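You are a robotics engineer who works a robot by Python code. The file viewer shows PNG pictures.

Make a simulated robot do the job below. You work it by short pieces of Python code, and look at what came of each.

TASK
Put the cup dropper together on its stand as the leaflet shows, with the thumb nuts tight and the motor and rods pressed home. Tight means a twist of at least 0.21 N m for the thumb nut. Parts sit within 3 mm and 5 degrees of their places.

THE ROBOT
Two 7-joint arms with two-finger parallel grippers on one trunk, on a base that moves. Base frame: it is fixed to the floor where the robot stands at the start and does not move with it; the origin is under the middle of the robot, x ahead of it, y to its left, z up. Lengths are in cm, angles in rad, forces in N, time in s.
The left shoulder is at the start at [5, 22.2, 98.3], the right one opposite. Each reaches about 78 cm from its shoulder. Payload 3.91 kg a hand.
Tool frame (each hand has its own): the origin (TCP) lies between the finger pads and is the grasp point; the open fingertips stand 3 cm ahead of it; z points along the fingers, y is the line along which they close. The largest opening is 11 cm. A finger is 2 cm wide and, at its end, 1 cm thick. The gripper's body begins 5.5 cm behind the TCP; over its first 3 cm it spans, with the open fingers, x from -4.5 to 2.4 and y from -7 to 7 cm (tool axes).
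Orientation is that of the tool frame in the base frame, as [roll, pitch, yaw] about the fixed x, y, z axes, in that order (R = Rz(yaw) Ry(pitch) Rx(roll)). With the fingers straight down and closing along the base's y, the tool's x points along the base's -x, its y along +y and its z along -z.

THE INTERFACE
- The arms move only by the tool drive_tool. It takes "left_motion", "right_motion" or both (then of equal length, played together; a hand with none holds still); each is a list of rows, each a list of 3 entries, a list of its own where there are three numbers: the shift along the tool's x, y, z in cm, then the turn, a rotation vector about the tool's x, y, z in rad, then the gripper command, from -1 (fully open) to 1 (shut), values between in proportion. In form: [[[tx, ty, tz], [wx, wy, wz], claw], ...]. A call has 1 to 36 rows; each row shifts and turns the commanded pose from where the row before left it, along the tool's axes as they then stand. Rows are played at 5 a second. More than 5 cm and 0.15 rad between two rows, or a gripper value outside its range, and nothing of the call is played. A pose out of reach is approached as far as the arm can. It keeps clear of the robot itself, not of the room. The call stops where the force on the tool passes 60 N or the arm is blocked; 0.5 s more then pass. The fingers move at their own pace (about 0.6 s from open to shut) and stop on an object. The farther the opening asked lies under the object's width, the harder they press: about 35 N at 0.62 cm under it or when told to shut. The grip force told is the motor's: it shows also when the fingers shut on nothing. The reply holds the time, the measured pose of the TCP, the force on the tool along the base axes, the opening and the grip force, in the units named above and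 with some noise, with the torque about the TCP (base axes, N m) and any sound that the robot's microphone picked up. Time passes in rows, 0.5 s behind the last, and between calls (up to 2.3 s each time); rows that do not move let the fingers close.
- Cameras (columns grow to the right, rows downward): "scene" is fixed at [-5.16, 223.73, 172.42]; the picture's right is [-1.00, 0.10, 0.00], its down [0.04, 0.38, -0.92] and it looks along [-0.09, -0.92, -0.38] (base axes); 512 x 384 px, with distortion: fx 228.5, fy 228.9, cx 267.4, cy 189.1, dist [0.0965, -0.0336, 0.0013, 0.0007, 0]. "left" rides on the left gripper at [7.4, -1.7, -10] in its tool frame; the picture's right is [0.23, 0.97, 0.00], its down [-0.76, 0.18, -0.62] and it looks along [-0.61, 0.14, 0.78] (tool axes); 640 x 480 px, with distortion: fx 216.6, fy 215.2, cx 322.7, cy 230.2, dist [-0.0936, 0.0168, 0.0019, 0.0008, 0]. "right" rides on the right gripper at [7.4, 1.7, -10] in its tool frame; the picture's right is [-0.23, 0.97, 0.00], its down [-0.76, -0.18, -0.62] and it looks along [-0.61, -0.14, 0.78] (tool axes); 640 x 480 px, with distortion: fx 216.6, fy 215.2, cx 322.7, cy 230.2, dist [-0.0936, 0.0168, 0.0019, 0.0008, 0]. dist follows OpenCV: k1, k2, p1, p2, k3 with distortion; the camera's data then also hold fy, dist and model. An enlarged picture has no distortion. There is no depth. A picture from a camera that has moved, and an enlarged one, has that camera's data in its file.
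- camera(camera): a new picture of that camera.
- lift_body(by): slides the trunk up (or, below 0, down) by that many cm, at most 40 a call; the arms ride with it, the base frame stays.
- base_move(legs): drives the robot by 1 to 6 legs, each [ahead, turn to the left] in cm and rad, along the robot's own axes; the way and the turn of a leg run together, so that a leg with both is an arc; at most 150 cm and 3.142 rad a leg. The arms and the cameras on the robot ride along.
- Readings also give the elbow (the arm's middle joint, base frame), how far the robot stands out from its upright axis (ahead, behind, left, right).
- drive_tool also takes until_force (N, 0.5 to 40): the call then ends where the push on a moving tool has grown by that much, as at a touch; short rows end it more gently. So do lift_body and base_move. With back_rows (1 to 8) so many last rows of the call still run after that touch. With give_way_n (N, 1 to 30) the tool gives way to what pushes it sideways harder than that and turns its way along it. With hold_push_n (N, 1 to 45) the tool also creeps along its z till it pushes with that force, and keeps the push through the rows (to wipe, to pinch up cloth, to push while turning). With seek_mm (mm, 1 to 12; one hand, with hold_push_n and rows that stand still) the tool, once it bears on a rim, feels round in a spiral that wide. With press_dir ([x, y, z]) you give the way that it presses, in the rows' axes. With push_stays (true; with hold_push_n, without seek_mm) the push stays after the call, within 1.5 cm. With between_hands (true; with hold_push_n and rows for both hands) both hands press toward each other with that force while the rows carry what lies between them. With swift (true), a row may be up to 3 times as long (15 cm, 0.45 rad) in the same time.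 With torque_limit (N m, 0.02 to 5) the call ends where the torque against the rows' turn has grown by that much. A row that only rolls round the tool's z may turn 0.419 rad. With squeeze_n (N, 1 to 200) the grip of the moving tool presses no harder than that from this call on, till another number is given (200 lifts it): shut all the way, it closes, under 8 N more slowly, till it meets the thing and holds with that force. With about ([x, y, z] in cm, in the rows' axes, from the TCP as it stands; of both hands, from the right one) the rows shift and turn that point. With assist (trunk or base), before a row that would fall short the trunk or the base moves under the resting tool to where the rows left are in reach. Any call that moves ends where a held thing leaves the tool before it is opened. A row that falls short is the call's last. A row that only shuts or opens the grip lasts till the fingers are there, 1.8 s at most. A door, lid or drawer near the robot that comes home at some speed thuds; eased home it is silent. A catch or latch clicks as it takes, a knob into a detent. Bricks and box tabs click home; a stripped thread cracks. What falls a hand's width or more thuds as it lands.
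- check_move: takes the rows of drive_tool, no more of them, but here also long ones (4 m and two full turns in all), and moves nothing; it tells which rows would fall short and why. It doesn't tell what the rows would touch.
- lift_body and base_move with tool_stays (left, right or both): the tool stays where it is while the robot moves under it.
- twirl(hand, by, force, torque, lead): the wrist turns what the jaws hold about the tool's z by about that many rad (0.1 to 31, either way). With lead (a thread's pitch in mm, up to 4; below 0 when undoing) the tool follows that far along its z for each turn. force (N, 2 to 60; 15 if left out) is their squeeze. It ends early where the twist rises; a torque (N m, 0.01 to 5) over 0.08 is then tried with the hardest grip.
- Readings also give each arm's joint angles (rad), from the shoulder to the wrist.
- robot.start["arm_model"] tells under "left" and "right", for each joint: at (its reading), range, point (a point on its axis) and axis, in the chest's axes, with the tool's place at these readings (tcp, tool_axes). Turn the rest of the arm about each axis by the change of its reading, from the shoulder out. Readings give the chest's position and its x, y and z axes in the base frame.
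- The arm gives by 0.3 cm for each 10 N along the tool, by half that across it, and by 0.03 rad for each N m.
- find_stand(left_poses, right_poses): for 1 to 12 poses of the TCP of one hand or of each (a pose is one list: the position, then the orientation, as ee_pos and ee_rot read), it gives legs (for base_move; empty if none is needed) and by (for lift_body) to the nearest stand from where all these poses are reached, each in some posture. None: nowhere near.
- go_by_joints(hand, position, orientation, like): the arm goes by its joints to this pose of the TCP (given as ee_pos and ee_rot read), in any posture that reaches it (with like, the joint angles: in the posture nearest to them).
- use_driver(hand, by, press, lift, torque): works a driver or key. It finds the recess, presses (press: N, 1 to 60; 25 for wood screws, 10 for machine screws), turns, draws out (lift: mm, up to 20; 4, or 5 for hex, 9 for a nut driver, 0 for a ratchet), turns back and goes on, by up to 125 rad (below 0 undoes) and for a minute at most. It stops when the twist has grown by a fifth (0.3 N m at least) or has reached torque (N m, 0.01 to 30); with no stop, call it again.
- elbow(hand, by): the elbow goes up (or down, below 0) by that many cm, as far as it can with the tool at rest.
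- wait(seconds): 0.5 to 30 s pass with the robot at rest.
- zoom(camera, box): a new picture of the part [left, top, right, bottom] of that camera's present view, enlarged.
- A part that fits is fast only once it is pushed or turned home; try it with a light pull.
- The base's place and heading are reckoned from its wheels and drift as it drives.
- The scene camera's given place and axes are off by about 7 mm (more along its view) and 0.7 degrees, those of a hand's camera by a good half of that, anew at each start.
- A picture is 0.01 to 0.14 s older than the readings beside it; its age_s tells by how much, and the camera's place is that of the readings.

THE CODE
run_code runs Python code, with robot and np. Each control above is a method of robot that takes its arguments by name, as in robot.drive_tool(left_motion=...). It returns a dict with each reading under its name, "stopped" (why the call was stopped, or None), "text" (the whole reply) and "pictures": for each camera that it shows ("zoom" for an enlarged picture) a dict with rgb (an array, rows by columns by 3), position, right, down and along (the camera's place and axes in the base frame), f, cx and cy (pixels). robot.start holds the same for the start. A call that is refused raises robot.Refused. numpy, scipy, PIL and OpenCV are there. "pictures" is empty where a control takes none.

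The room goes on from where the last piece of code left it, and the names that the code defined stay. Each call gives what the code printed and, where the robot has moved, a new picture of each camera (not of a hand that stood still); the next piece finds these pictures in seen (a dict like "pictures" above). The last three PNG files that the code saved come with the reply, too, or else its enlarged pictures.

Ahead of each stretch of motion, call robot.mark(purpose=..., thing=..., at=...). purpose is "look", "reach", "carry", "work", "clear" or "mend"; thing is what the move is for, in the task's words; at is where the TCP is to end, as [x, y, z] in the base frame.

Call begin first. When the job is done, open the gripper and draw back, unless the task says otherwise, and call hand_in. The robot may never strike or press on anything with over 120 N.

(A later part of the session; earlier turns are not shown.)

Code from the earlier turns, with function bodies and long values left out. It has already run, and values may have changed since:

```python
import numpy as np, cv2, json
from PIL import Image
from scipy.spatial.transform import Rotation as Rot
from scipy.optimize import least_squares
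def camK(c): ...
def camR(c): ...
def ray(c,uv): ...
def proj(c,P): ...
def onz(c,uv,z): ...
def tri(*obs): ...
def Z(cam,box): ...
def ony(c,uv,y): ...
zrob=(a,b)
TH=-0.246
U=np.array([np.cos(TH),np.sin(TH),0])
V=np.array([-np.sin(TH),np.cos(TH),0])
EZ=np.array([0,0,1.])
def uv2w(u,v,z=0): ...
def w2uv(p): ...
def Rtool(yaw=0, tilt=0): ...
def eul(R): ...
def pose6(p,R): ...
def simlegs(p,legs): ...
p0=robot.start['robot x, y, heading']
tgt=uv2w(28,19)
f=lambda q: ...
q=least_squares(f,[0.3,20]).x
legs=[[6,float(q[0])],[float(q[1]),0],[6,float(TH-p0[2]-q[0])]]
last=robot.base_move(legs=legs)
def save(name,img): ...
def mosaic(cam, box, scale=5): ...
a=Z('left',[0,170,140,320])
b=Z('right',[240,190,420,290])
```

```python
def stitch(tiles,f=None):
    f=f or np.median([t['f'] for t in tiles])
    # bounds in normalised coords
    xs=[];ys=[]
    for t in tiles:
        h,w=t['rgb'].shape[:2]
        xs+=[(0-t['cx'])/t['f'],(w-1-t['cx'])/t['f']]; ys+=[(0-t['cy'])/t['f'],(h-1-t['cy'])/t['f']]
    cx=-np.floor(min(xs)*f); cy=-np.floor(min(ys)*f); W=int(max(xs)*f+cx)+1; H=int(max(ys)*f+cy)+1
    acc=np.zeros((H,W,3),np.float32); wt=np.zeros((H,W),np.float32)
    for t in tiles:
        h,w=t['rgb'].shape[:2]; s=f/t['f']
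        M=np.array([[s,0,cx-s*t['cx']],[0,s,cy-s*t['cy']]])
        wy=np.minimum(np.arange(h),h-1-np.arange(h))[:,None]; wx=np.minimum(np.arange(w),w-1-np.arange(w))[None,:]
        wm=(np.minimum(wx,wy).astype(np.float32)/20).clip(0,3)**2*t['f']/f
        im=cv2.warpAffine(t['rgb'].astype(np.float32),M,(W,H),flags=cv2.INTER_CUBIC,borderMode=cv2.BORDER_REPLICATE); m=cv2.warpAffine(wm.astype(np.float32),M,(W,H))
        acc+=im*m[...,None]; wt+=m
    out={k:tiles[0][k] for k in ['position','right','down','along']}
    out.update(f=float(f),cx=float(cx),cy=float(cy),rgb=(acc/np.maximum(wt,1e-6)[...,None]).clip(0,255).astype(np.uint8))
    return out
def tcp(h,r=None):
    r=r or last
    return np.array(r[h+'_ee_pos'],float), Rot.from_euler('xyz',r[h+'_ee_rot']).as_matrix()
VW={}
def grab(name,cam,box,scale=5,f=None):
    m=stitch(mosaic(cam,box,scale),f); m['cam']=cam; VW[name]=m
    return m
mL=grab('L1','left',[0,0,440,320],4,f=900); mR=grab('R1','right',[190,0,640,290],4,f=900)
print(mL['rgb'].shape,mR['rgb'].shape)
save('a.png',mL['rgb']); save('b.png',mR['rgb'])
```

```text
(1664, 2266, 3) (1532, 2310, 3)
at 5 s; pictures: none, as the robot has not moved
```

View /workdir/runs/start0/a.png

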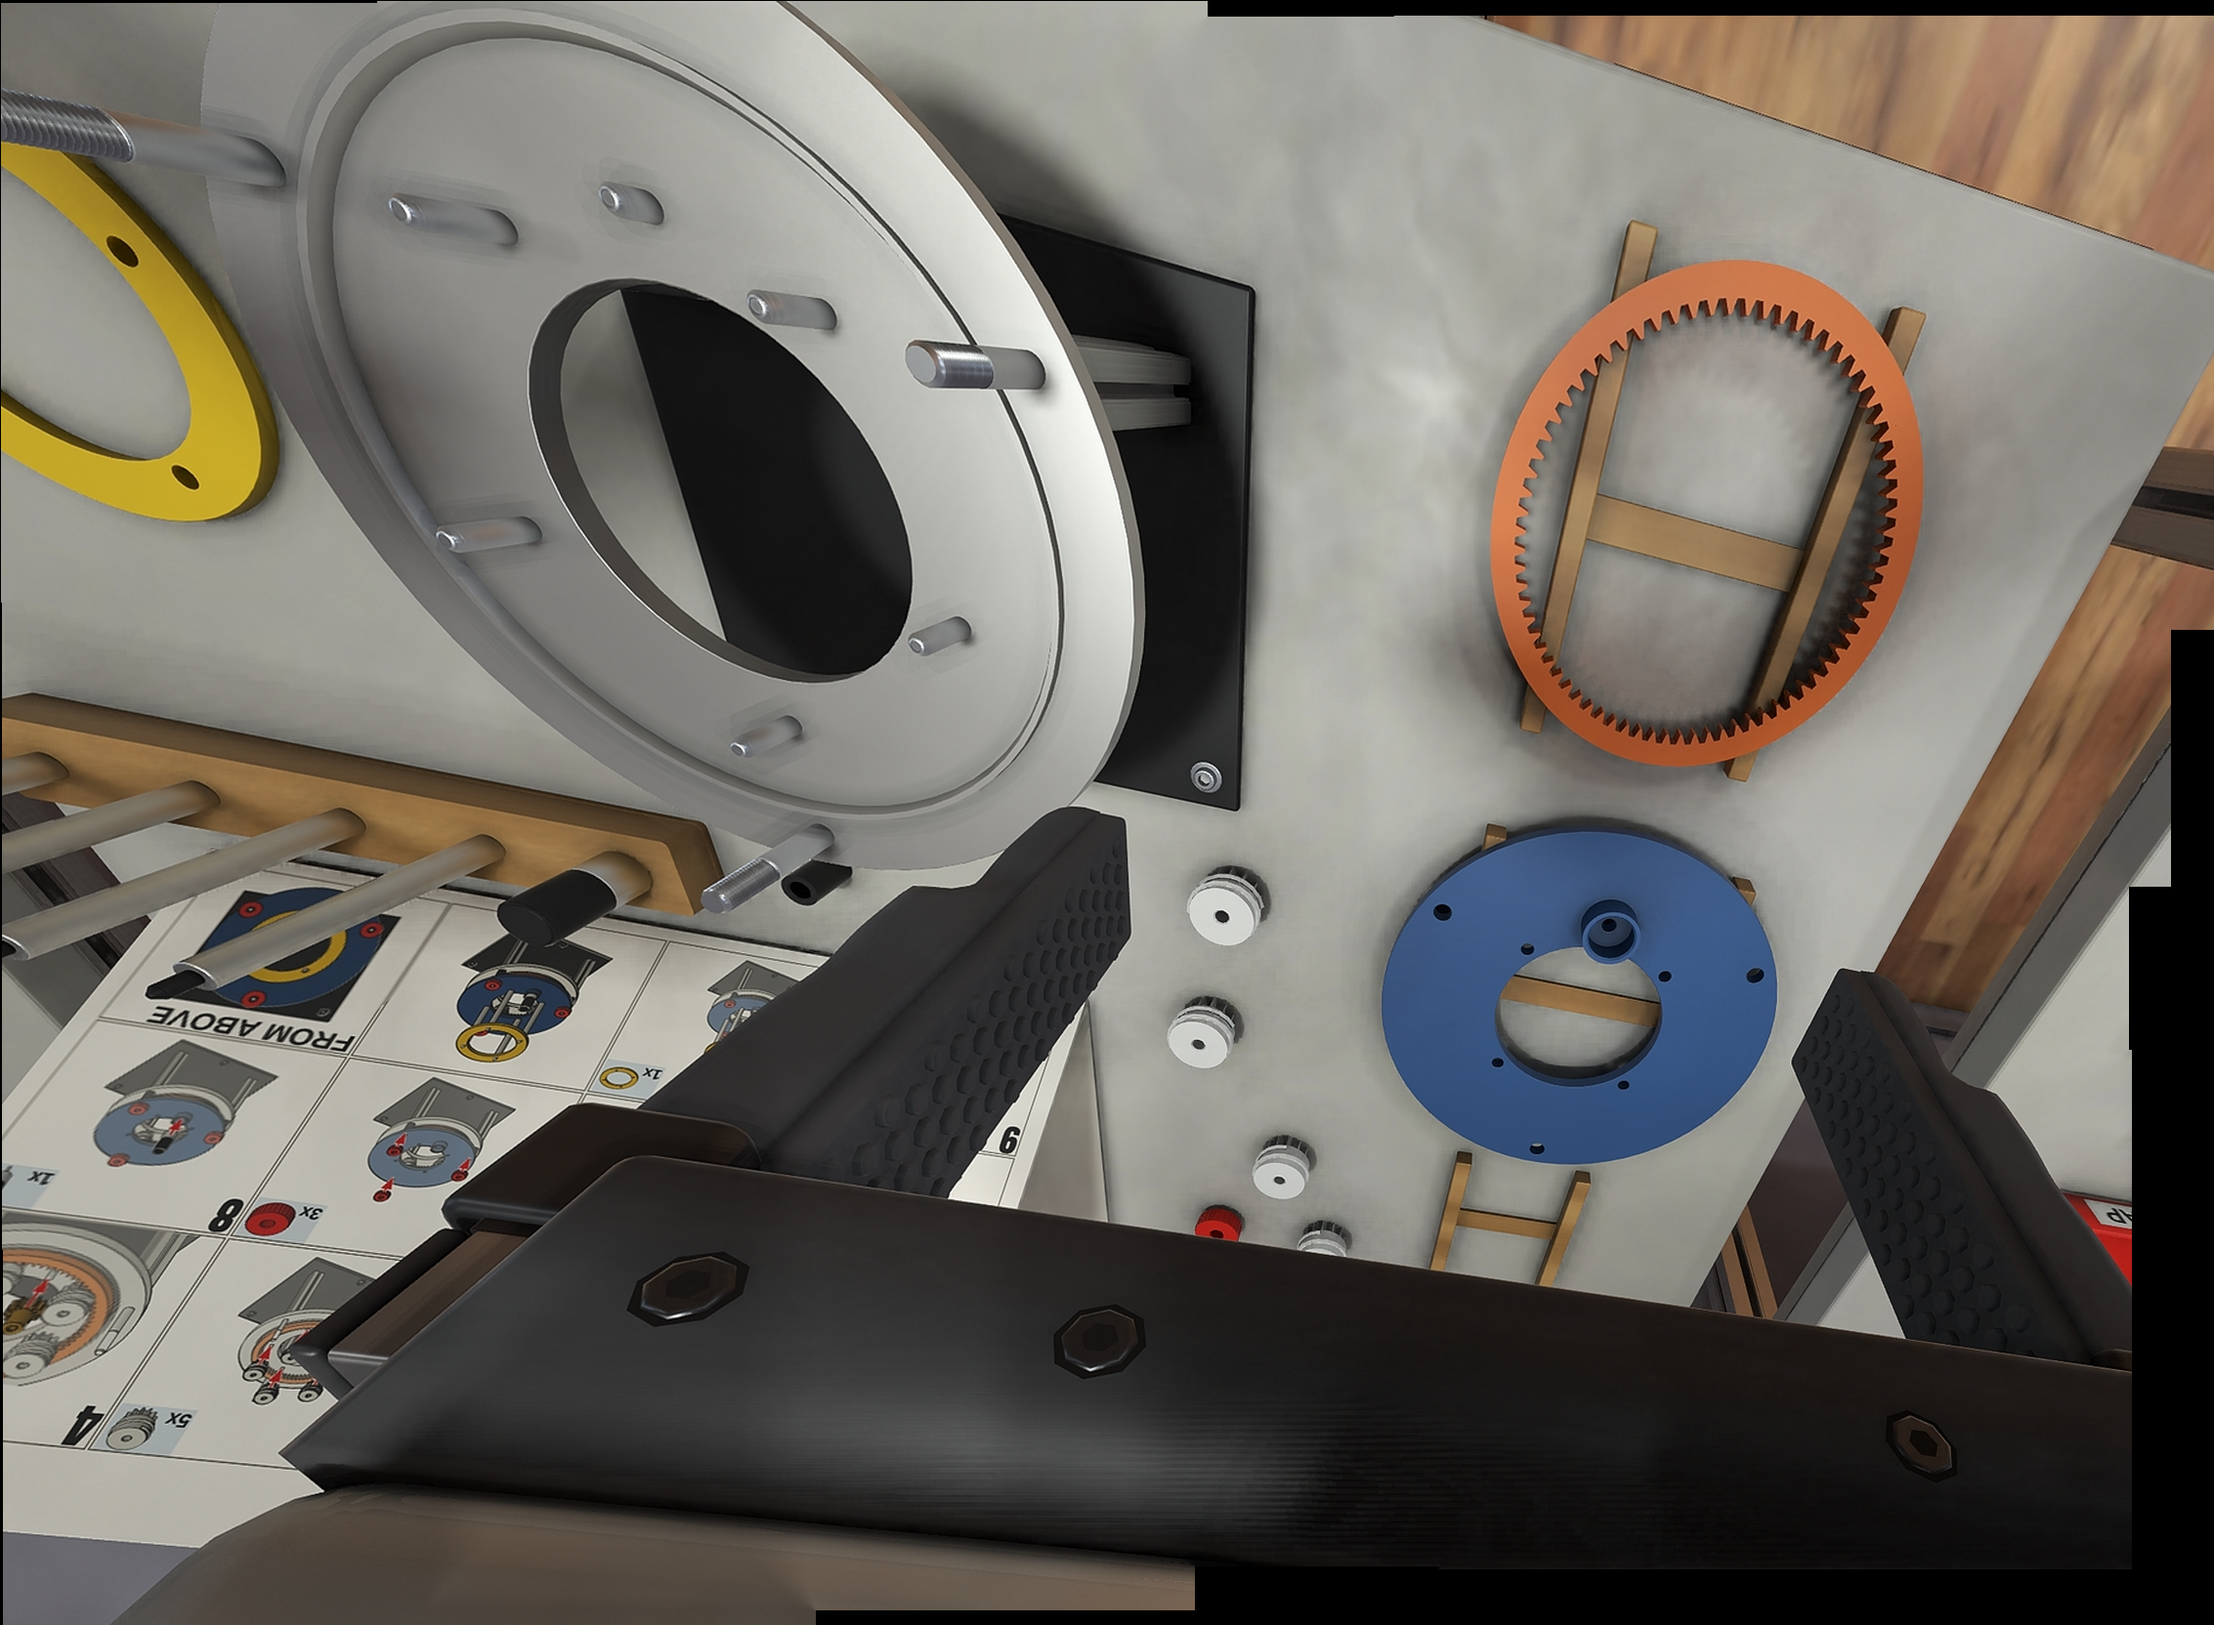

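View /workdir/runs/start0/b.png

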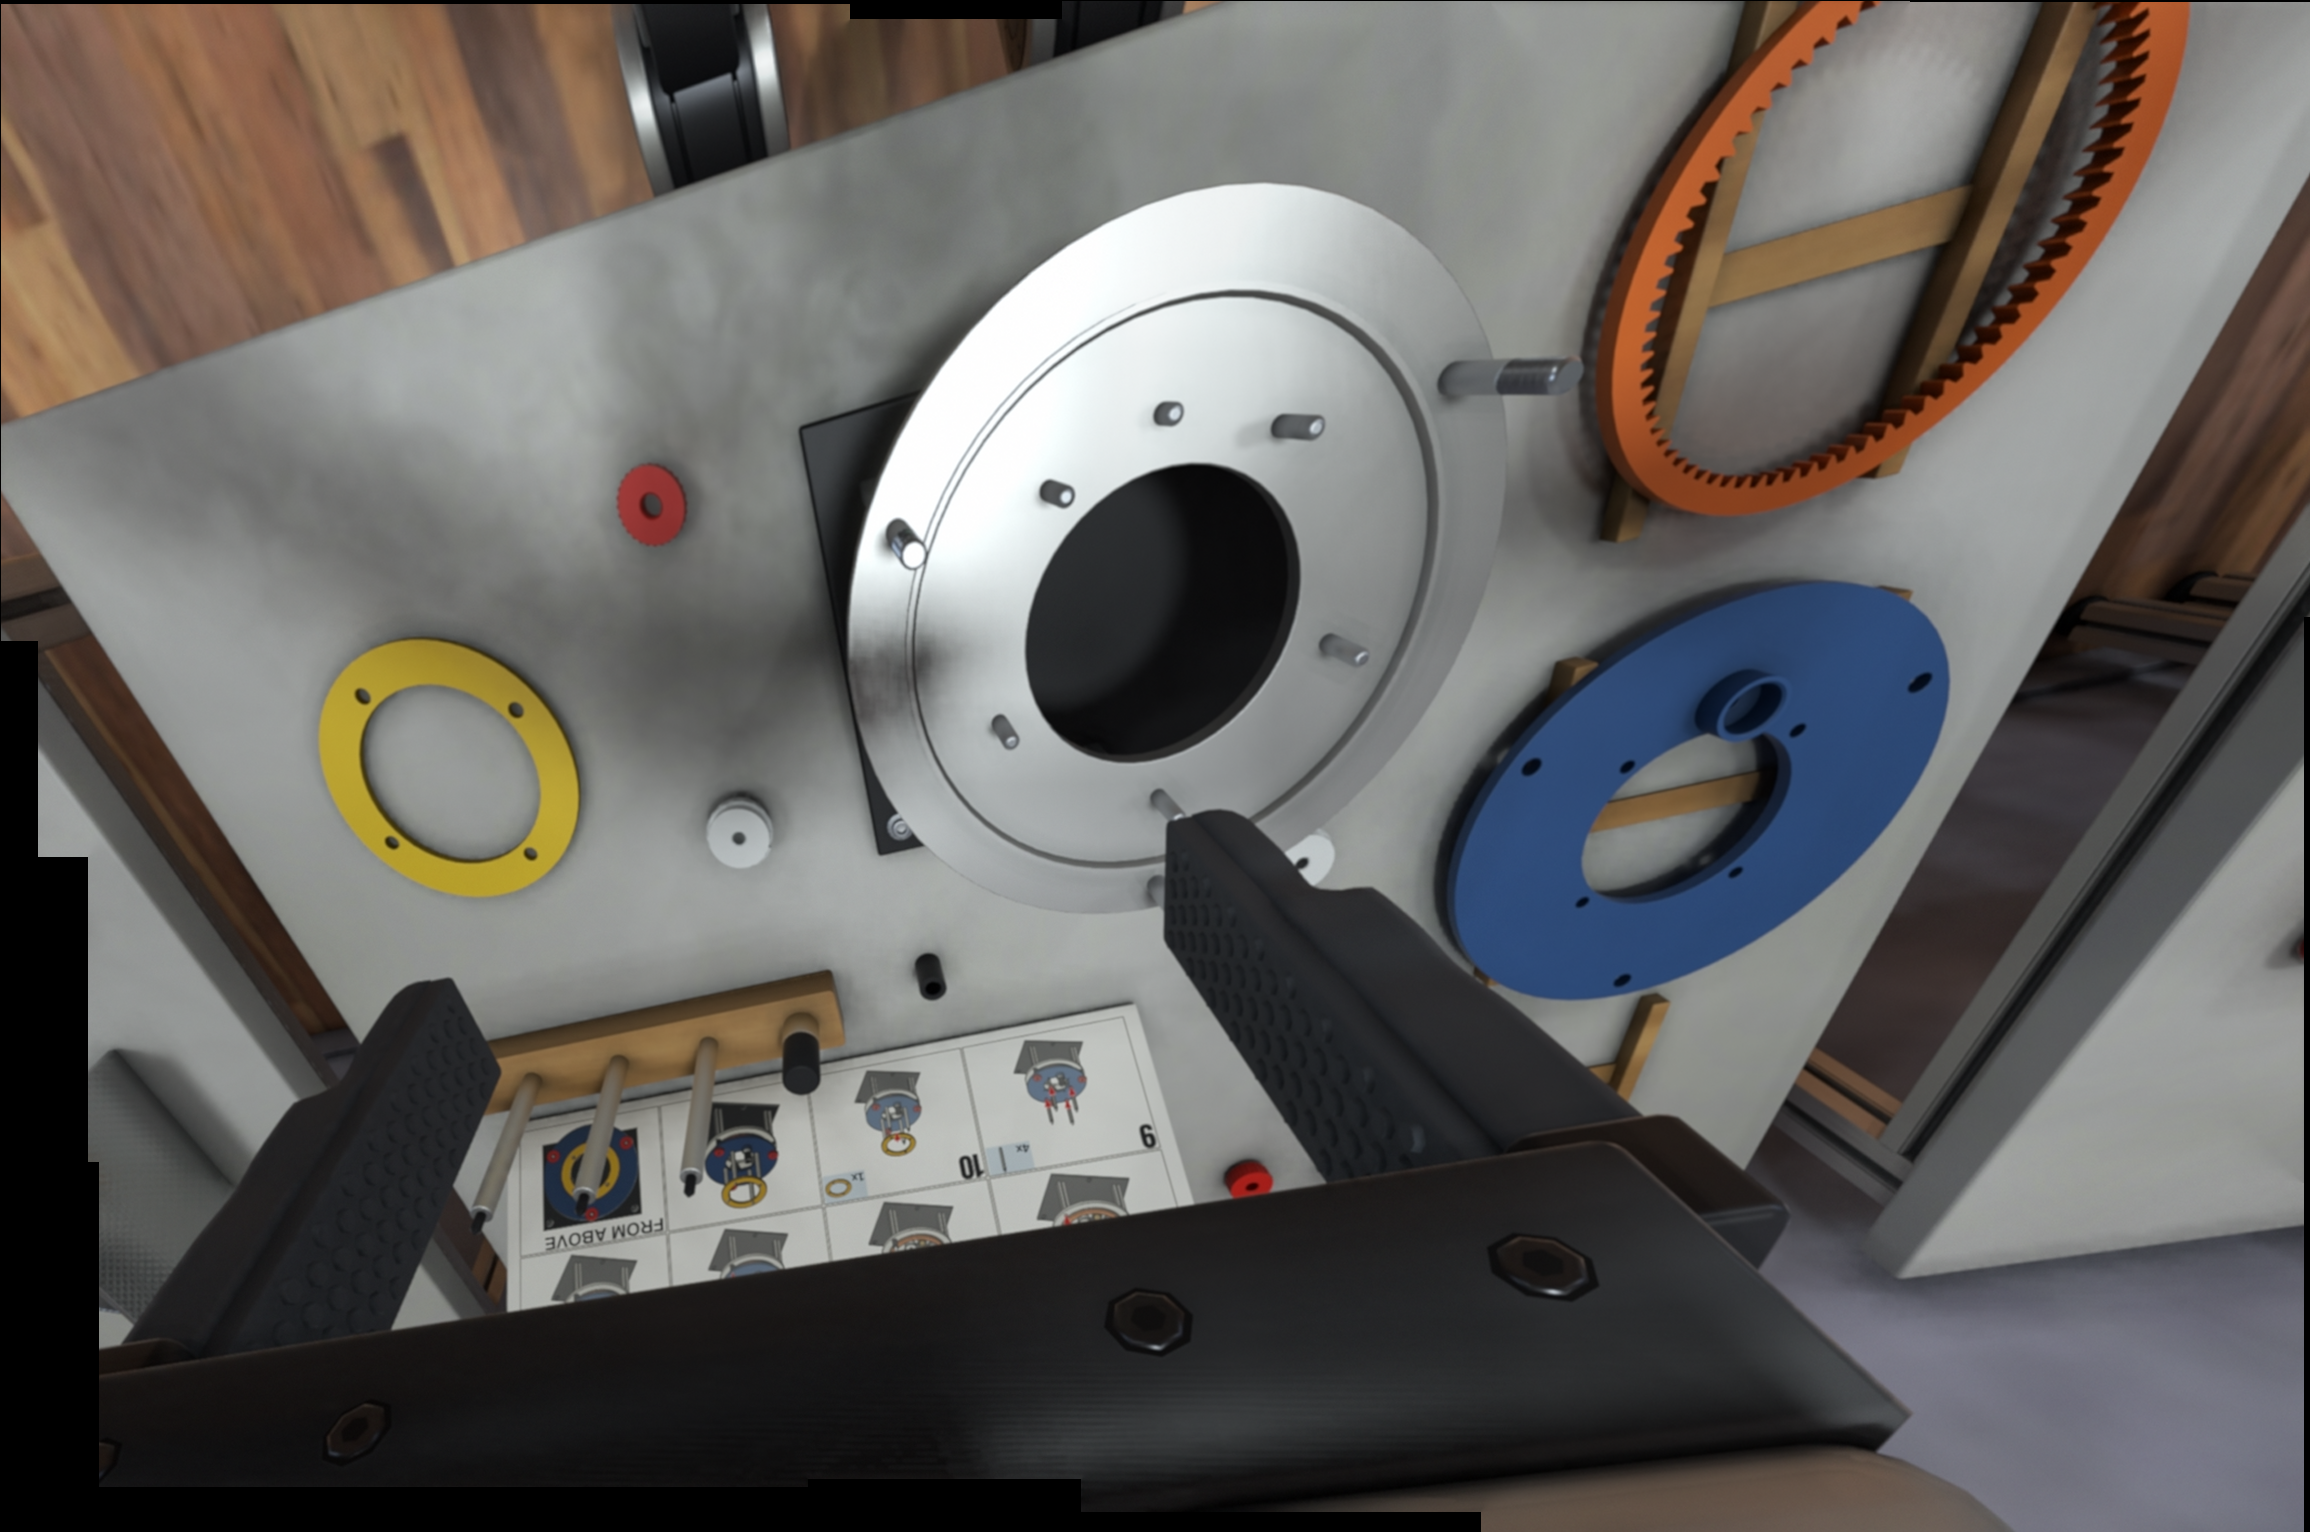

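```python
s=2266/2250
M1={'pinA':((620,201),(1175,412)),'pinB':((408,213),(1066,495)),'pinC':((771,310),(1316,427)),'pinD':((931,655),(1362,657)),'pinF':((454,548),(1010,741)),
'stud1':((936,369),(1566,374)),'cH1':((1466,927),(1531,767)),'cH2':((1783,991),(1919,682)),'cH3':((1562,1167),(1622,980)),
'cr1':((1552,964),(1627,767)),'cr2':((1692,992),(1797,730)),'cr3':((1650,1102),(1735,872)),'cr4':((1522,1080),(1582,902)),
'y2':((124,256),(516,709)),'y3':((188,485),(530,853)),'g1':((1242,931),(1302,863)),'n2':((1236,1255),(1252,1186)),'sp1':((813,905),(933,988)),
'motor':((535,936),(802,1079)),'rod1':((152,1010),(689,1192)),'studbase1':((1048,375),(1452,379))}
for k,(a,b) in M1.items():
    P,res=tri((mL,(np.array(a)+.5)*s-.5),(mR,b)); print(k,P,w2uv(P),res[0].round(2))
```

```text
pinA [65.935  4.226 91.908] [62.921 20.156 91.908] 0.26
pinB [66.204  0.627 93.163] [64.058 16.731 93.163] 0.27
pinC [67.847  7.304 93.137] [64.026 23.607 93.137] 0.23
pinD [74.684  7.821 93.168] [70.531 25.773 93.168] 0.23
pinF [72.062 -3.029 93.084] [70.63  14.611 93.084] 0.28
stud1 [68.972 11.88  95.845] [64.002 28.319 95.845] 0.22
cH1 [89.517 20.148 79.952] [81.916 41.341 79.952] 0.21
cH2 [93.295 35.944 80.084] [81.733 57.582 80.084] 0.17
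cH3 [105.23   24.755  79.899] [96.033 49.636 79.899] 0.19
cr1 [91.602 24.276 80.   ] [82.932 45.852 80.   ] 0.18
cr2 [93.324 31.362 80.002] [82.877 53.145 80.002] 0.18
cr3 [100.439  29.663  79.931] [90.192 53.23  79.931] 0.16
cr4 [98.744 22.58  79.927] [90.273 45.947 79.927] 0.22
y2 [ 65.019 -22.732  78.464] [68.597 -6.214 78.464] 0.41
y3 [ 71.183 -26.692  78.329] [75.54  -8.553 78.329] 0.42
g1 [89.37   9.417 80.25 ] [84.386 30.897 80.25 ] 0.25
n2 [113.269   3.346  79.039] [109.045  30.829  79.039] 0.34
sp1 [ 87.575 -10.346  80.335] [87.458 11.292 80.335] 0.34
motor [ 86.479 -18.208  85.416] [88.309  3.4   85.416] 0.29
rod1 [ 85.163 -23.748  92.998] [88.383 -2.293 92.998] 0.38
studbase1 [69.005 11.946 90.779] [64.019 28.391 90.779] 0.2
at 5 s; pictures: none, as the robot has not moved
```

```python
from scipy.spatial.transform import Slerp
GR={'left':-1.0,'right':-1.0}
def claw(w): return float(np.clip(1-2*w/11.0,-1,1))
def plan(h,wps,v=4.0,w=0.135,start=None,g0=None,rnd=3.0,n=None,ease=True):
    """wps: list of (pos,R,claw or None). Smooth path through them, corners rounded by rnd cm. Gives list of (p,R,claw)."""
    p,R=start or tcp(h); g=GR[h] if g0 is None else g0
    P=[p];Rs=[R];G=[g]
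    for q,Q,c in wps:
        P.append(np.array(q,float)); Rs.append(Rs[-1] if Q is None else Q); G.append(G[-1] if c is None else c)
    P=np.array(P); cost=[max(np.linalg.norm(P[i+1]-P[i])/v, Rot.from_matrix(Rs[i].T@Rs[i+1]).magnitude()/w,1e-3) for i in range(len(P)-1)]
    T=np.r_[0,np.cumsum(cost)]; sl=Slerp(T,Rot.from_matrix(Rs))
    def lin(t): return np.array([np.interp(t,T,P[:,k]) for k in range(3)])
    def at(t):
        for i in range(1,len(P)-1):
            l0=np.linalg.norm(P[i]-P[i-1]); l1=np.linalg.norm(P[i+1]-P[i])
            if min(l0,l1)<1e-3 or rnd<=0: continue
            a=min(rnd/l0,.45)*cost[i-1]; b=min(rnd/l1,.45)*cost[i]
            if T[i]-a<t<T[i]+b:
                s=(t-T[i]+a)/(a+b); return (1-s)**2*lin(T[i]-a)+2*s*(1-s)*P[i]+s*s*lin(T[i]+b)
        return lin(t)
    N=n or int(np.ceil(T[-1]+(1.5 if ease and T[-1]>1.5 else 0)))
    N=max(N,1); wt=np.ones(N)
    if ease and N>=4: wt[0]=.55; wt[-1]=.3; wt[-2]=.7
    ts=np.cumsum(wt)/wt.sum()*T[-1]; ts[-1]=T[-1]
    return [(at(t),sl(min(t,T[-1])).as_matrix(),float(np.interp(t,T,G))) for t in ts]
def torows(h,seq,start=None):
    p,R=start or tcp(h); rows=[]
    for q,Q,c in seq:
        rows.append([[float(x) for x in R.T@(q-p)],[float(x) for x in Rot.from_matrix(R.T@Q).as_rotvec()],float(c)]); p,R=q,Q
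    return rows
def brief(r=None,hands=('left','right')):
    r=r or last
    for h in hands:
        p,R=tcp(h,r)
        print(h,'pos',p,'uv',w2uv(p).round(2),'rot',np.array(r[h+'_ee_rot']),'F',r[h+'_wrist_force'],'T',r[h+'_ft_torque'],'w',r[h+'_gripper_width'],'g',r[h+'_grasp_force'])
    extra=[l for l in r['text'].split('\n') if not any(l.startswith(k) for k in ['left_','right_','trunk','robot x','stands','chest','time'])]
    print('t',r['time'],'chest',r['chest position'],'stopped',r['stopped'],extra)
def go(left=None,right=None,check=False,kw={},**pk):
    global last
    W={h:x for h,x in (('left',left),('right',right)) if x}
    seqs={h:plan(h,x,**pk) for h,x in W.items()}
    N=max(len(s) for s in seqs.values())
    if len(W)>1:
        pk2=dict(pk); pk2['n']=N; seqs={h:plan(h,x,**pk2) for h,x in W.items()}
    rows={h+'_motion':torows(h,s) for h,s in seqs.items()}
    if check:
        r=robot.check_move(**{k:v[:36] for k,v in rows.items()}); print(N,'rows:',r['text']); return r
    for i in range(0,N,36):
        last=robot.drive_tool(**{k:v[i:i+36] for k,v in rows.items()},**kw)
        if last['stopped']: break
    for h in W: GR[h]=seqs[h][-1][2]
    brief(hands=W.keys()); return last
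# arm model
AM=robot.start['arm_model']
def fk(h,q,allp=False):
    m=AM[h]; T=np.eye(4); pts=[]
    for a,p,ax,qq in zip(m['at'],m['point'],m['axis'],q):
        pts.append(T[:3,:3]@p+T[:3,3])
        Rj=Rot.from_rotvec(np.array(ax)/np.linalg.norm(ax)*(qq-a)).as_matrix(); Tj=np.eye(4);Tj[:3,:3]=Rj;Tj[:3,3]=np.array(p)-Rj@p; T=T@Tj
    P=T[:3,:3]@m['tcp']+T[:3,3]; R=T[:3,:3]@np.array(m['tool_axes']).T
    return (P,R,np.array(pts)) if allp else (P,R)
def chest(r=None):
    r=r or last; return np.array(r['chest position']),np.array(r['chest axes']).T
for h in ('left','right'):
    P,R=fk(h,last[h+'_joint angles']); c,C=chest(); print(c+C@P,last[h+'_ee_pos'],eul(C@R))
LOOK=(uv2w(78,32,113),Rtool(TH-0.5,0.5),None)
go(left=[LOOK],right=[(uv2w(68,-6,112),Rtool(TH+0.25,0.0),None)],check=True)
```

```text
[ 77.457  23.977 109.264] [77.32, 23.95, 109.35] [-3.141 -0.001  2.897]
[ 67.226  -8.678 114.615] [67.26, -8.67, 114.68] [ 3.142 -0.001  2.896]
7 rows: every row is in reach
at 5 s; pictures: scene
```

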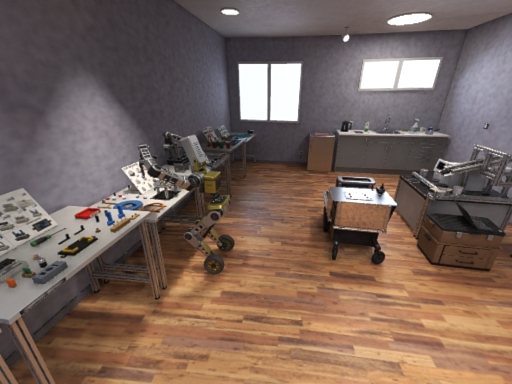

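```python
# nominal camera mounts in the tool frame
MOUNT={}
for h in ('left','right'):
    c=robot.start['pictures'][h]; p,R=tcp(h,robot.start)
    MOUNT[h]=(R.T@(c['position']-p), Rot.from_matrix(camR(c)@R).as_matrix()); print(h,MOUNT[h])
def vcam(h,p,R):
    c=dict(robot.start['pictures'][h]); t,Q=MOUNT[h]; M=Q@R.T
    c.update(position=p+R@t,right=M[0],down=M[1],along=M[2]); return c
def preview(h,p,R,pts,name):
    c=vcam(h,p,R); im=seen[h]['rgb'].copy()
    for k,P in pts.items():
        uv=proj(c,P); cv2.circle(im,(int(uv[0]),int(uv[1])),3,(255,0,0),-1); cv2.putText(im,k,(int(uv[0])+3,int(uv[1])),0,.4,(255,255,0))
    return im
pts={'TL':uv2w(112,23,101),'TR':uv2w(112,-17,101),'BL':uv2w(93,23,78),'BR':uv2w(93,-17,78),'pin':uv2w(112,46,78),'nut':uv2w(114,39,78),'sp':uv2w(115,29,78),'sp3':uv2w(115,10,78),'st':uv2w(68,20,91),'ring':uv2w(63,48,80)}
ims=[preview('left',uv2w(78,36,115),Rtool(TH-0.35,0.45),pts,''),preview('left',uv2w(74,38,117),Rtool(TH-0.55,0.4),pts,'')]
save('p1.png',np.hstack(ims))
```

```text
left (array([  7.289,  -1.65 , -10.089]), array([[ 0.229,  0.974, -0.001],
       [-0.761,  0.178, -0.624],
       [-0.607,  0.144,  0.781]]))
right (array([  7.339,   1.718, -10.017]), array([[-0.229,  0.973, -0.003],
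       [-0.761, -0.181, -0.623],
       [-0.607, -0.14 ,  0.782]]))
at 5 s; pictures: p1.png
```

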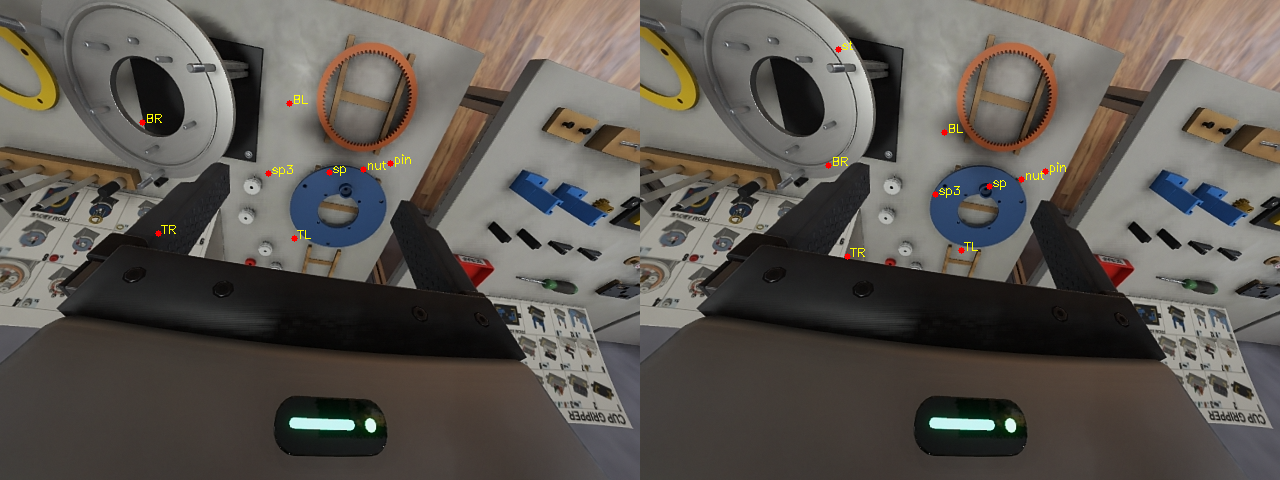

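```python
pl=uv2w(79,35,117)
robot.mark(purpose='look',thing='leaflet and the far parts',at=list(map(float,pl)))
go(left=[(pl,Rtool(TH-0.6,0.58),None)],right=[(uv2w(70,-7,111),Rtool(TH+0.3,0.0),None)])
m=grab('L2','left',[150,40,440,270],6,f=1200); print(m['rgb'].shape)
save('L2.png',m['rgb'][::-1,::-1])
```

```text
left pos [ 85.15  14.51 116.85] uv [ 79.05  34.81 116.85] rot [3.142 0.577 2.293] F [0.3, 0.7, -0.3] T [0.01, 0.0, -0.02] w 11.01 g 0.0
right pos [ 65.95 -24.   111.08] uv [ 69.81  -7.22 111.08] rot [ 3.141 -0.003 -3.089] F [0.4, -0.5, 0.5] T [0.0, -0.02, -0.02] w 10.98 g 0.0
t 6.9 chest [32.48, 11.7, 98.26] stopped None ["left joints allow a turn about the tool's z of: [0.0, -6.283]", "right joints allow a turn about the tool's z of: [5.934, -0.175]"]
(1611, 2106, 3)
at 7 s; pictures: scene, right, left
```

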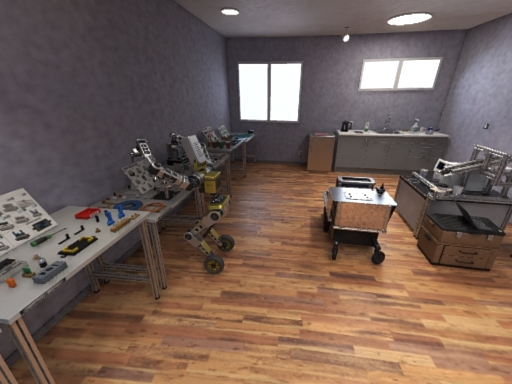

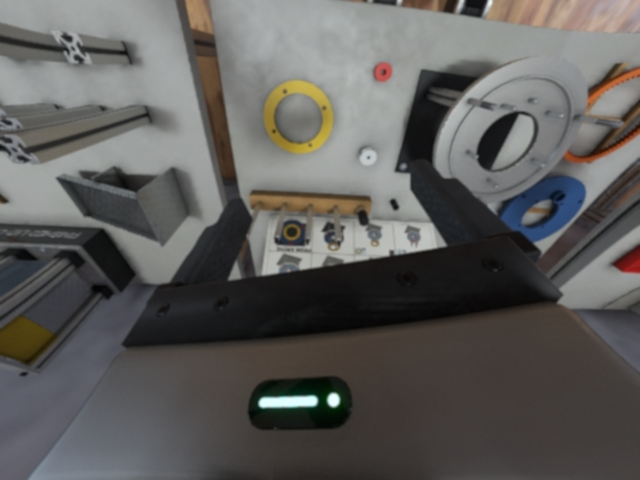

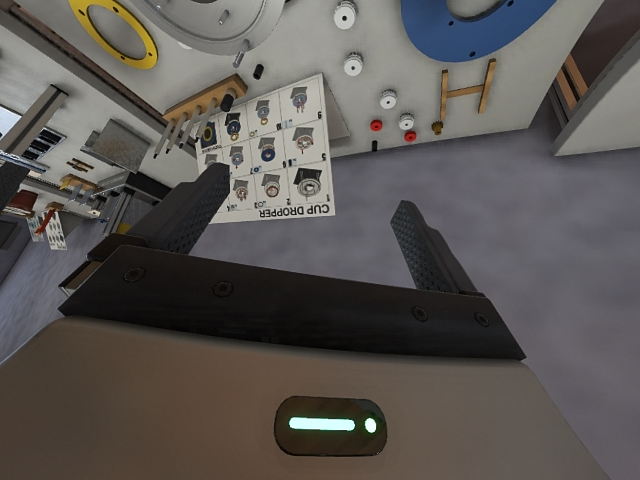

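```python
import itertools
_cnt=itertools.count()
def show(img,tag='v'):
    n=f'{tag}{next(_cnt)}.png'; save(n,img); return n
m=grab('L2','left',[140,0,520,235],6,f=1250)
c=seen['left']
def conv(c0,uv,c1): return proj(c1,c0['position']+100*ray(c0,uv))
cor=np.array([conv(c,uv,m) for uv in [(335,215),(196,224),(194,126),(322,73)]],np.float32)
H=cv2.getPerspectiveTransform(cor,np.float32([[30,30],[1500,30],[1500,1070],[30,1070]]))
leaf=cv2.warpPerspective(m['rgb'],H,(1540,1100),flags=cv2.INTER_CUBIC)
print(show(leaf))
z=Z('left',[320,70,460,165]); print(show(z['rgb'][::-1,::-1]))
mR2=grab('R2','right',[230,20,620,270],4,f=900)
```

```text
v0.png
v1.png
at 7 s; pictures: v0.png, v1.png
```

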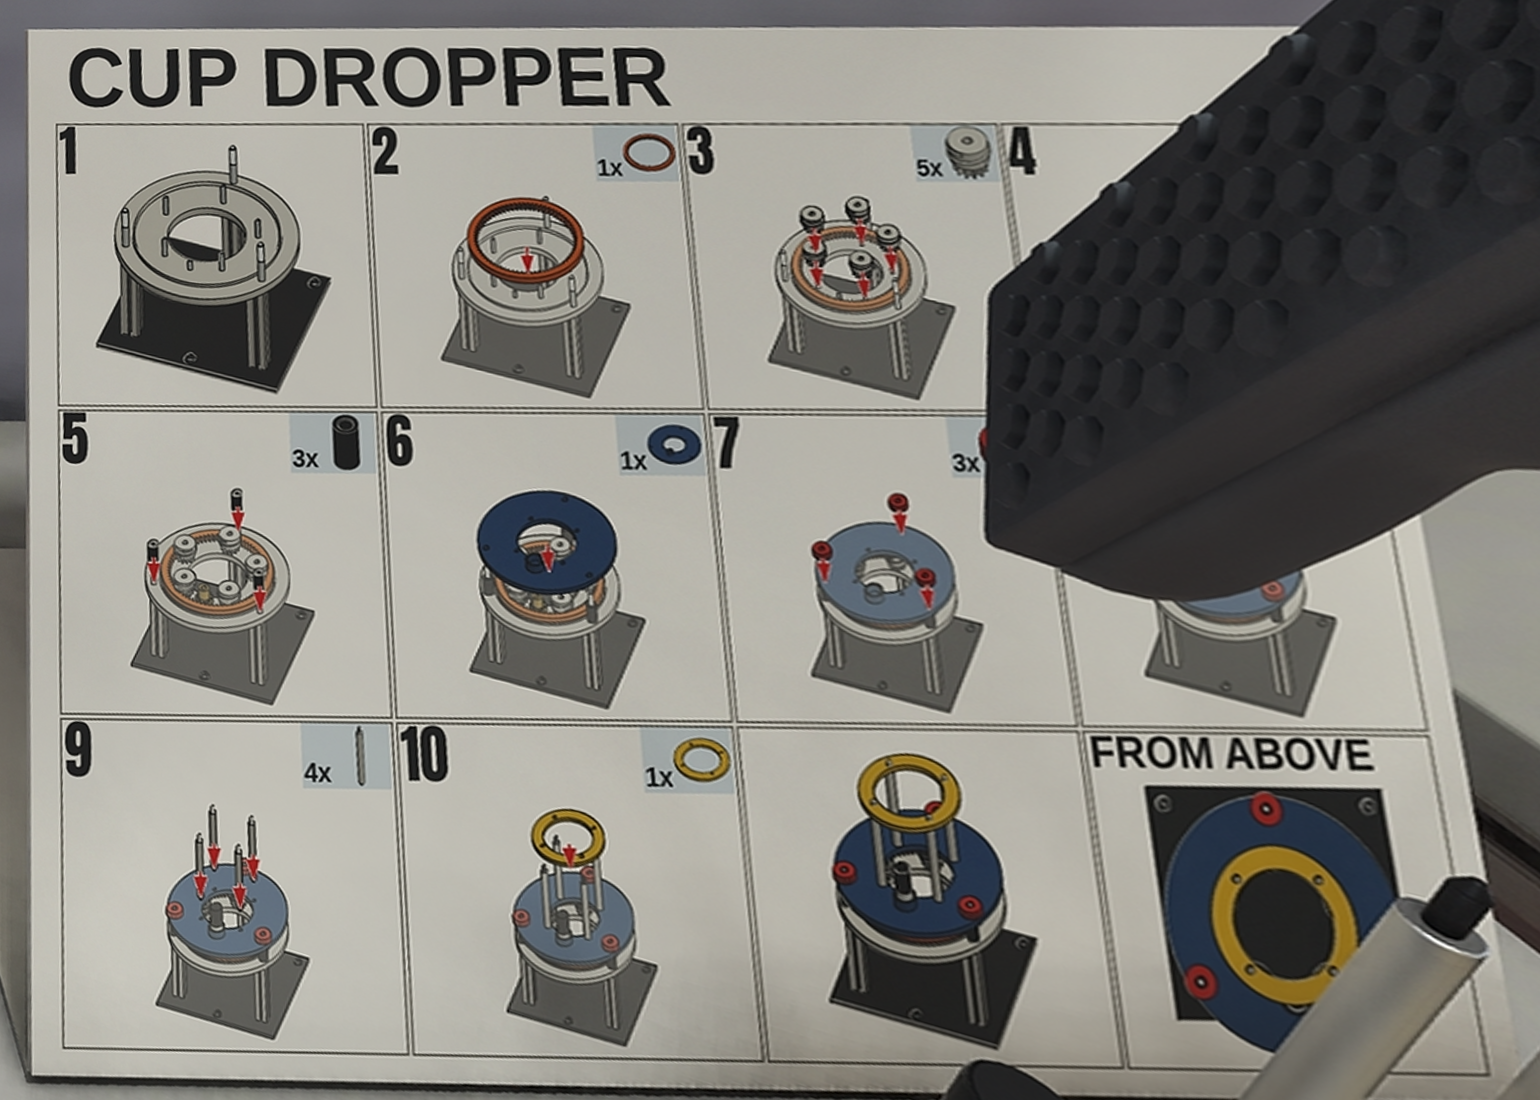

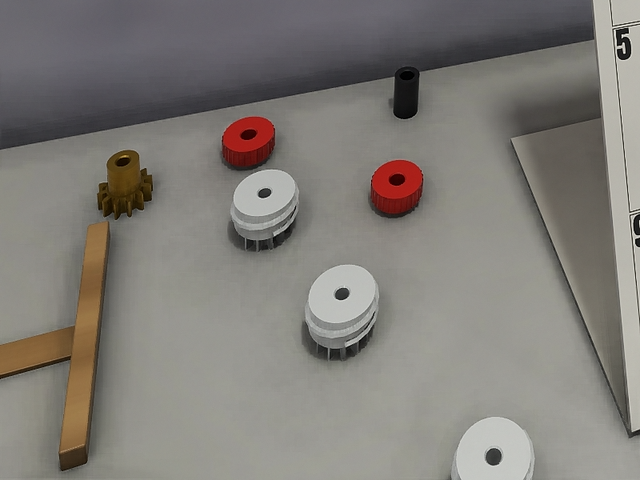

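```python
zs4=Z('scene',[100,150,165,200]); show(cv2.resize(zs4['rgb'],None,fx=2,fy=2,interpolation=cv2.INTER_CUBIC))
zl4=Z('left',[290,60,450,180]); show(zl4['rgb'])
zl5=Z('left',[280,150,380,225]); show(zl5['rgb'])
```

```text
at 7 s; pictures: v2.png, v3.png, v4.png
```

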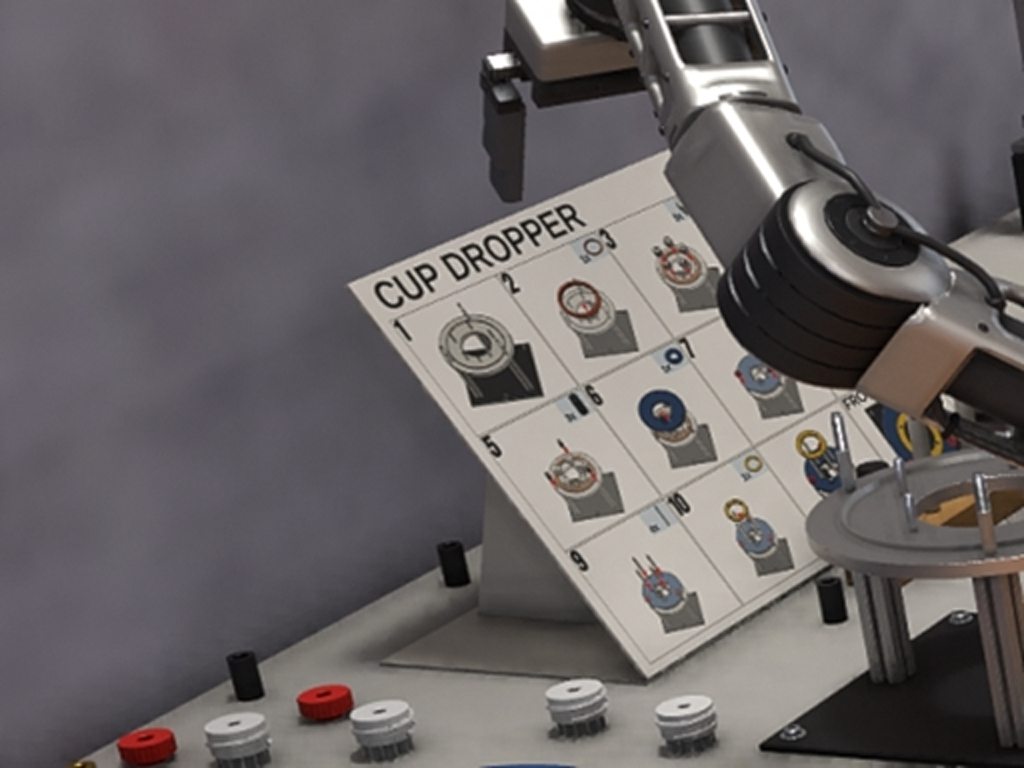

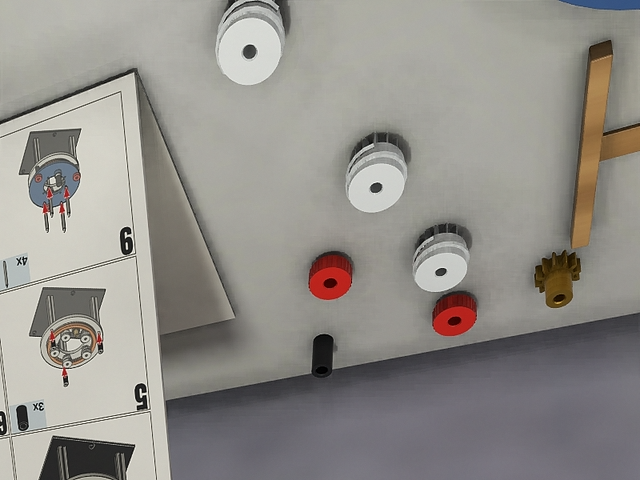

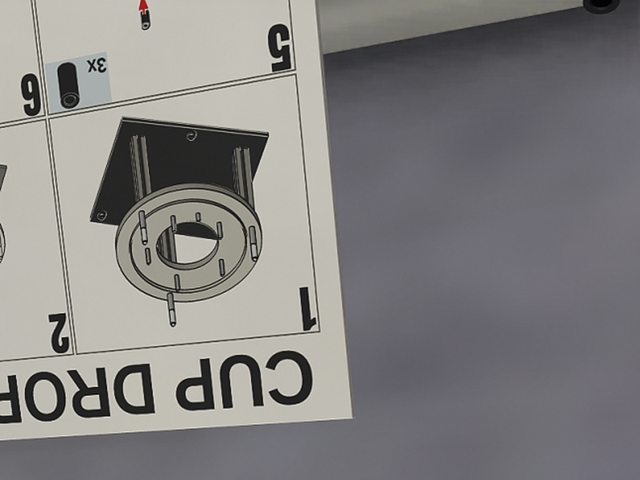

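```python
from scipy.ndimage import map_coordinates, gaussian_filter1d
CAL={'left':np.zeros(6),'right':np.zeros(6)}   # mount correction in camera axes: shift (cm), turn (rad)
def corr(c,cal=None,d=None):
    x=CAL[c['cam']] if cal is None else cal
    if d is not None: x=x+d
    M=Rot.from_matrix(camR(c)).as_matrix(); o=dict(c); M2=Rot.from_rotvec(x[3:]).as_matrix().T@M
    o.update(position=np.array(c['position'])+M.T@x[:3],right=M2[0],down=M2[1],along=M2[2]); return o
def pj(c,P):
    Q=(np.asarray(P,float)-c['position'])@camR(c).T
    return np.stack([c['f']*Q[...,0]/Q[...,2]+c['cx'],c['f']*Q[...,1]/Q[...,2]+c['cy']],-1)
def samp(c,P,order=1):
    uv=pj(c,P); out=np.stack([map_coordinates(c['rgb'][...,k],[uv[...,1],uv[...,0]],order=order,output=np.float32,cval=np.nan) for k in range(3)],-1); return out
def ortho(c,C,half,px=600,A=None):
    # top view at the height of C: up = bench-ahead (U), left = V
    a,b=(U,V) if A is None else A
    s=np.linspace(half,-half,px); P=np.array(C)+s[:,None,None]*a+s[None,:,None]*b
    uv=pj(c,P).astype(np.float32); return cv2.remap(c['rgb'],uv[...,0],uv[...,1],cv2.INTER_CUBIC)
def fitc(c,C,r,dr=None,pol=0,fixr=False,iters=3,n=90,arc=None,A=None,ming=0.25):
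    # circle in the plane through C; pol +1: brighter outside, -1: darker outside, 0: any colour edge
    a,b=(U,V) if A is None else A
    C=np.array(C,float); dr=dr or max(0.5*r,0.1); th=np.linspace(0,2*np.pi,n,endpoint=False) if arc is None else np.linspace(arc[0],arc[1],n)
    D2=np.c_[np.cos(th),np.sin(th)]; D=D2[:,:1]*a+D2[:,1:]*b
    for it in range(iters):
        rr=np.linspace(max(r-dr,0.02),r+dr,81); I=samp(c,C+rr[None,:,None]*D[:,None,:])
        pxs=np.linalg.norm(C-c['position'])/c['f']; sg=max(1.0,0.8*pxs/(rr[1]-rr[0]))
        G=gaussian_filter1d(I,sg,axis=1,order=1,mode='nearest'); g=np.linalg.norm(G,axis=2) if pol==0 else pol*G.sum(2)
        g=np.nan_to_num(g,nan=0); k=g[:,1:-1].argmax(1)+1; i=np.arange(len(k)); g0,g1,g2=g[i,k-1],g[i,k],g[i,k+1]
        kk=k+np.clip(0.5*(g0-g2)/np.minimum(g0-2*g1+g2,-1e-9),-.5,.5); re=np.interp(kk,np.arange(81),rr)
        ok=(g1>ming*np.percentile(g1,75))&(k>1)&(k<79)
        if ok.sum()<8: return None
        pts=D2[ok]*re[ok,None]
        f=lambda x: np.linalg.norm(pts-x[:2],axis=1)-(r if fixr else x[2])
        x=least_squares(f,[0,0,r],loss='soft_l1',f_scale=pxs).x
        x=least_squares(f,x,loss='cauchy',f_scale=pxs*0.7).x
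        res=f(x); C=C+x[0]*a+x[1]*b; r=r if fixr else x[2]; dr=max(dr*0.5,3*pxs)
    return dict(C=C,r=r,inl=(np.abs(res)<1.2*pxs).sum()/n,rms=np.median(np.abs(res)),uv=pj(c,C))
def darkspot(c,P,half=0.9):
    # centre of the darkest blob near P in P's plane
    im=ortho(c,P,half,91).astype(np.float32).sum(2); im=cv2.GaussianBlur(im,(0,0),0.15/(2*half/90))-cv2.GaussianBlur(im,(0,0),0.45/(2*half/90))
    im[:12]=im[-12:]=im[:,:12]=im[:,-12:]=1e3
    i,j=np.unravel_index(im.argmin(),im.shape); s=np.linspace(half,-half,91); return np.array(P)+s[i]*U+s[j]*V
PT={}
for k,(a,b) in M1.items(): PT[k]=tri((mL,(np.array(a)+.5)*s-.5),(mR,b))[0]
PT['y1']=onz(mR,(362,695),78.3); PT['y4']=onz(mR,(392,842),78.3); PT['g5']=onz(mR,(739,837),80.2); PT['n1']=onz(mR,(651,504),79.0)
PT['g2']=onz(mL,np.array((1217,1061))*s,80.2); PT['g3']=onz(mL,np.array((1299,1199))*s,80.2)
PT['g4']=onz(zl4,(441,272),80.2); PT['n3']=onz(zl4,(455,316),79.0); PT['sp2']=onz(zl4,(322,370),80.3); PT['pinion']=onz(zl4,(560,299),80.3)
VW['L1']['ep']=VW['L2']['ep']=VW['R1']['ep']=VW['R2']['ep']=0
HR={'cH':0.34,'cr':0.25,'y':0.3,'g':0.27,'n':0.33}
def hr(k): return next((v for p,v in HR.items() if k.startswith(p)),None)
def sheet(tiles,cols=10):
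    while len(tiles)%cols: tiles.append(np.zeros_like(tiles[0]))
    return np.vstack([np.hstack(tiles[i:i+cols]) for i in range(0,len(tiles),cols)])
def tile(c,C,r,half,lab,px=120,A=None):
    im=ortho(c,C,half,px,A); cv2.circle(im,(int((px-1)/2*16),)*2,int(r/half*(px-1)/2*16),(0,255,0),1,cv2.LINE_AA,4); cv2.putText(im,lab,(1,11),0,.4,(255,0,255),1); return im
def inview(c,P,m=15):
    if (P-c['position'])@c['along']<2: return False
    uv=pj(c,P); h,w=c['rgb'].shape[:2]; return m<uv[0]<w-m and m<uv[1]<h-m and c['rgb'][int(uv[1]),int(uv[0])].sum()>0
CAND={};tl=[]
for vn,c in VW.items():
    for k,P in PT.items():
        if hr(k) and inview(c,P):
            f_=fitc(c,darkspot(c,P,1.1),hr(k),0.2,pol=1)
            if f_ and f_['inl']>0.55 and abs(f_['r']-hr(k))<0.1:
                CAND[vn,k]=f_; tl.append(tile(c,f_['C'],f_['r'],0.8,f"{vn} {k} {f_['r']:.2f}"))
show(sheet(tl,11))
```

```text
at 7 s; pictures: v5.png
```

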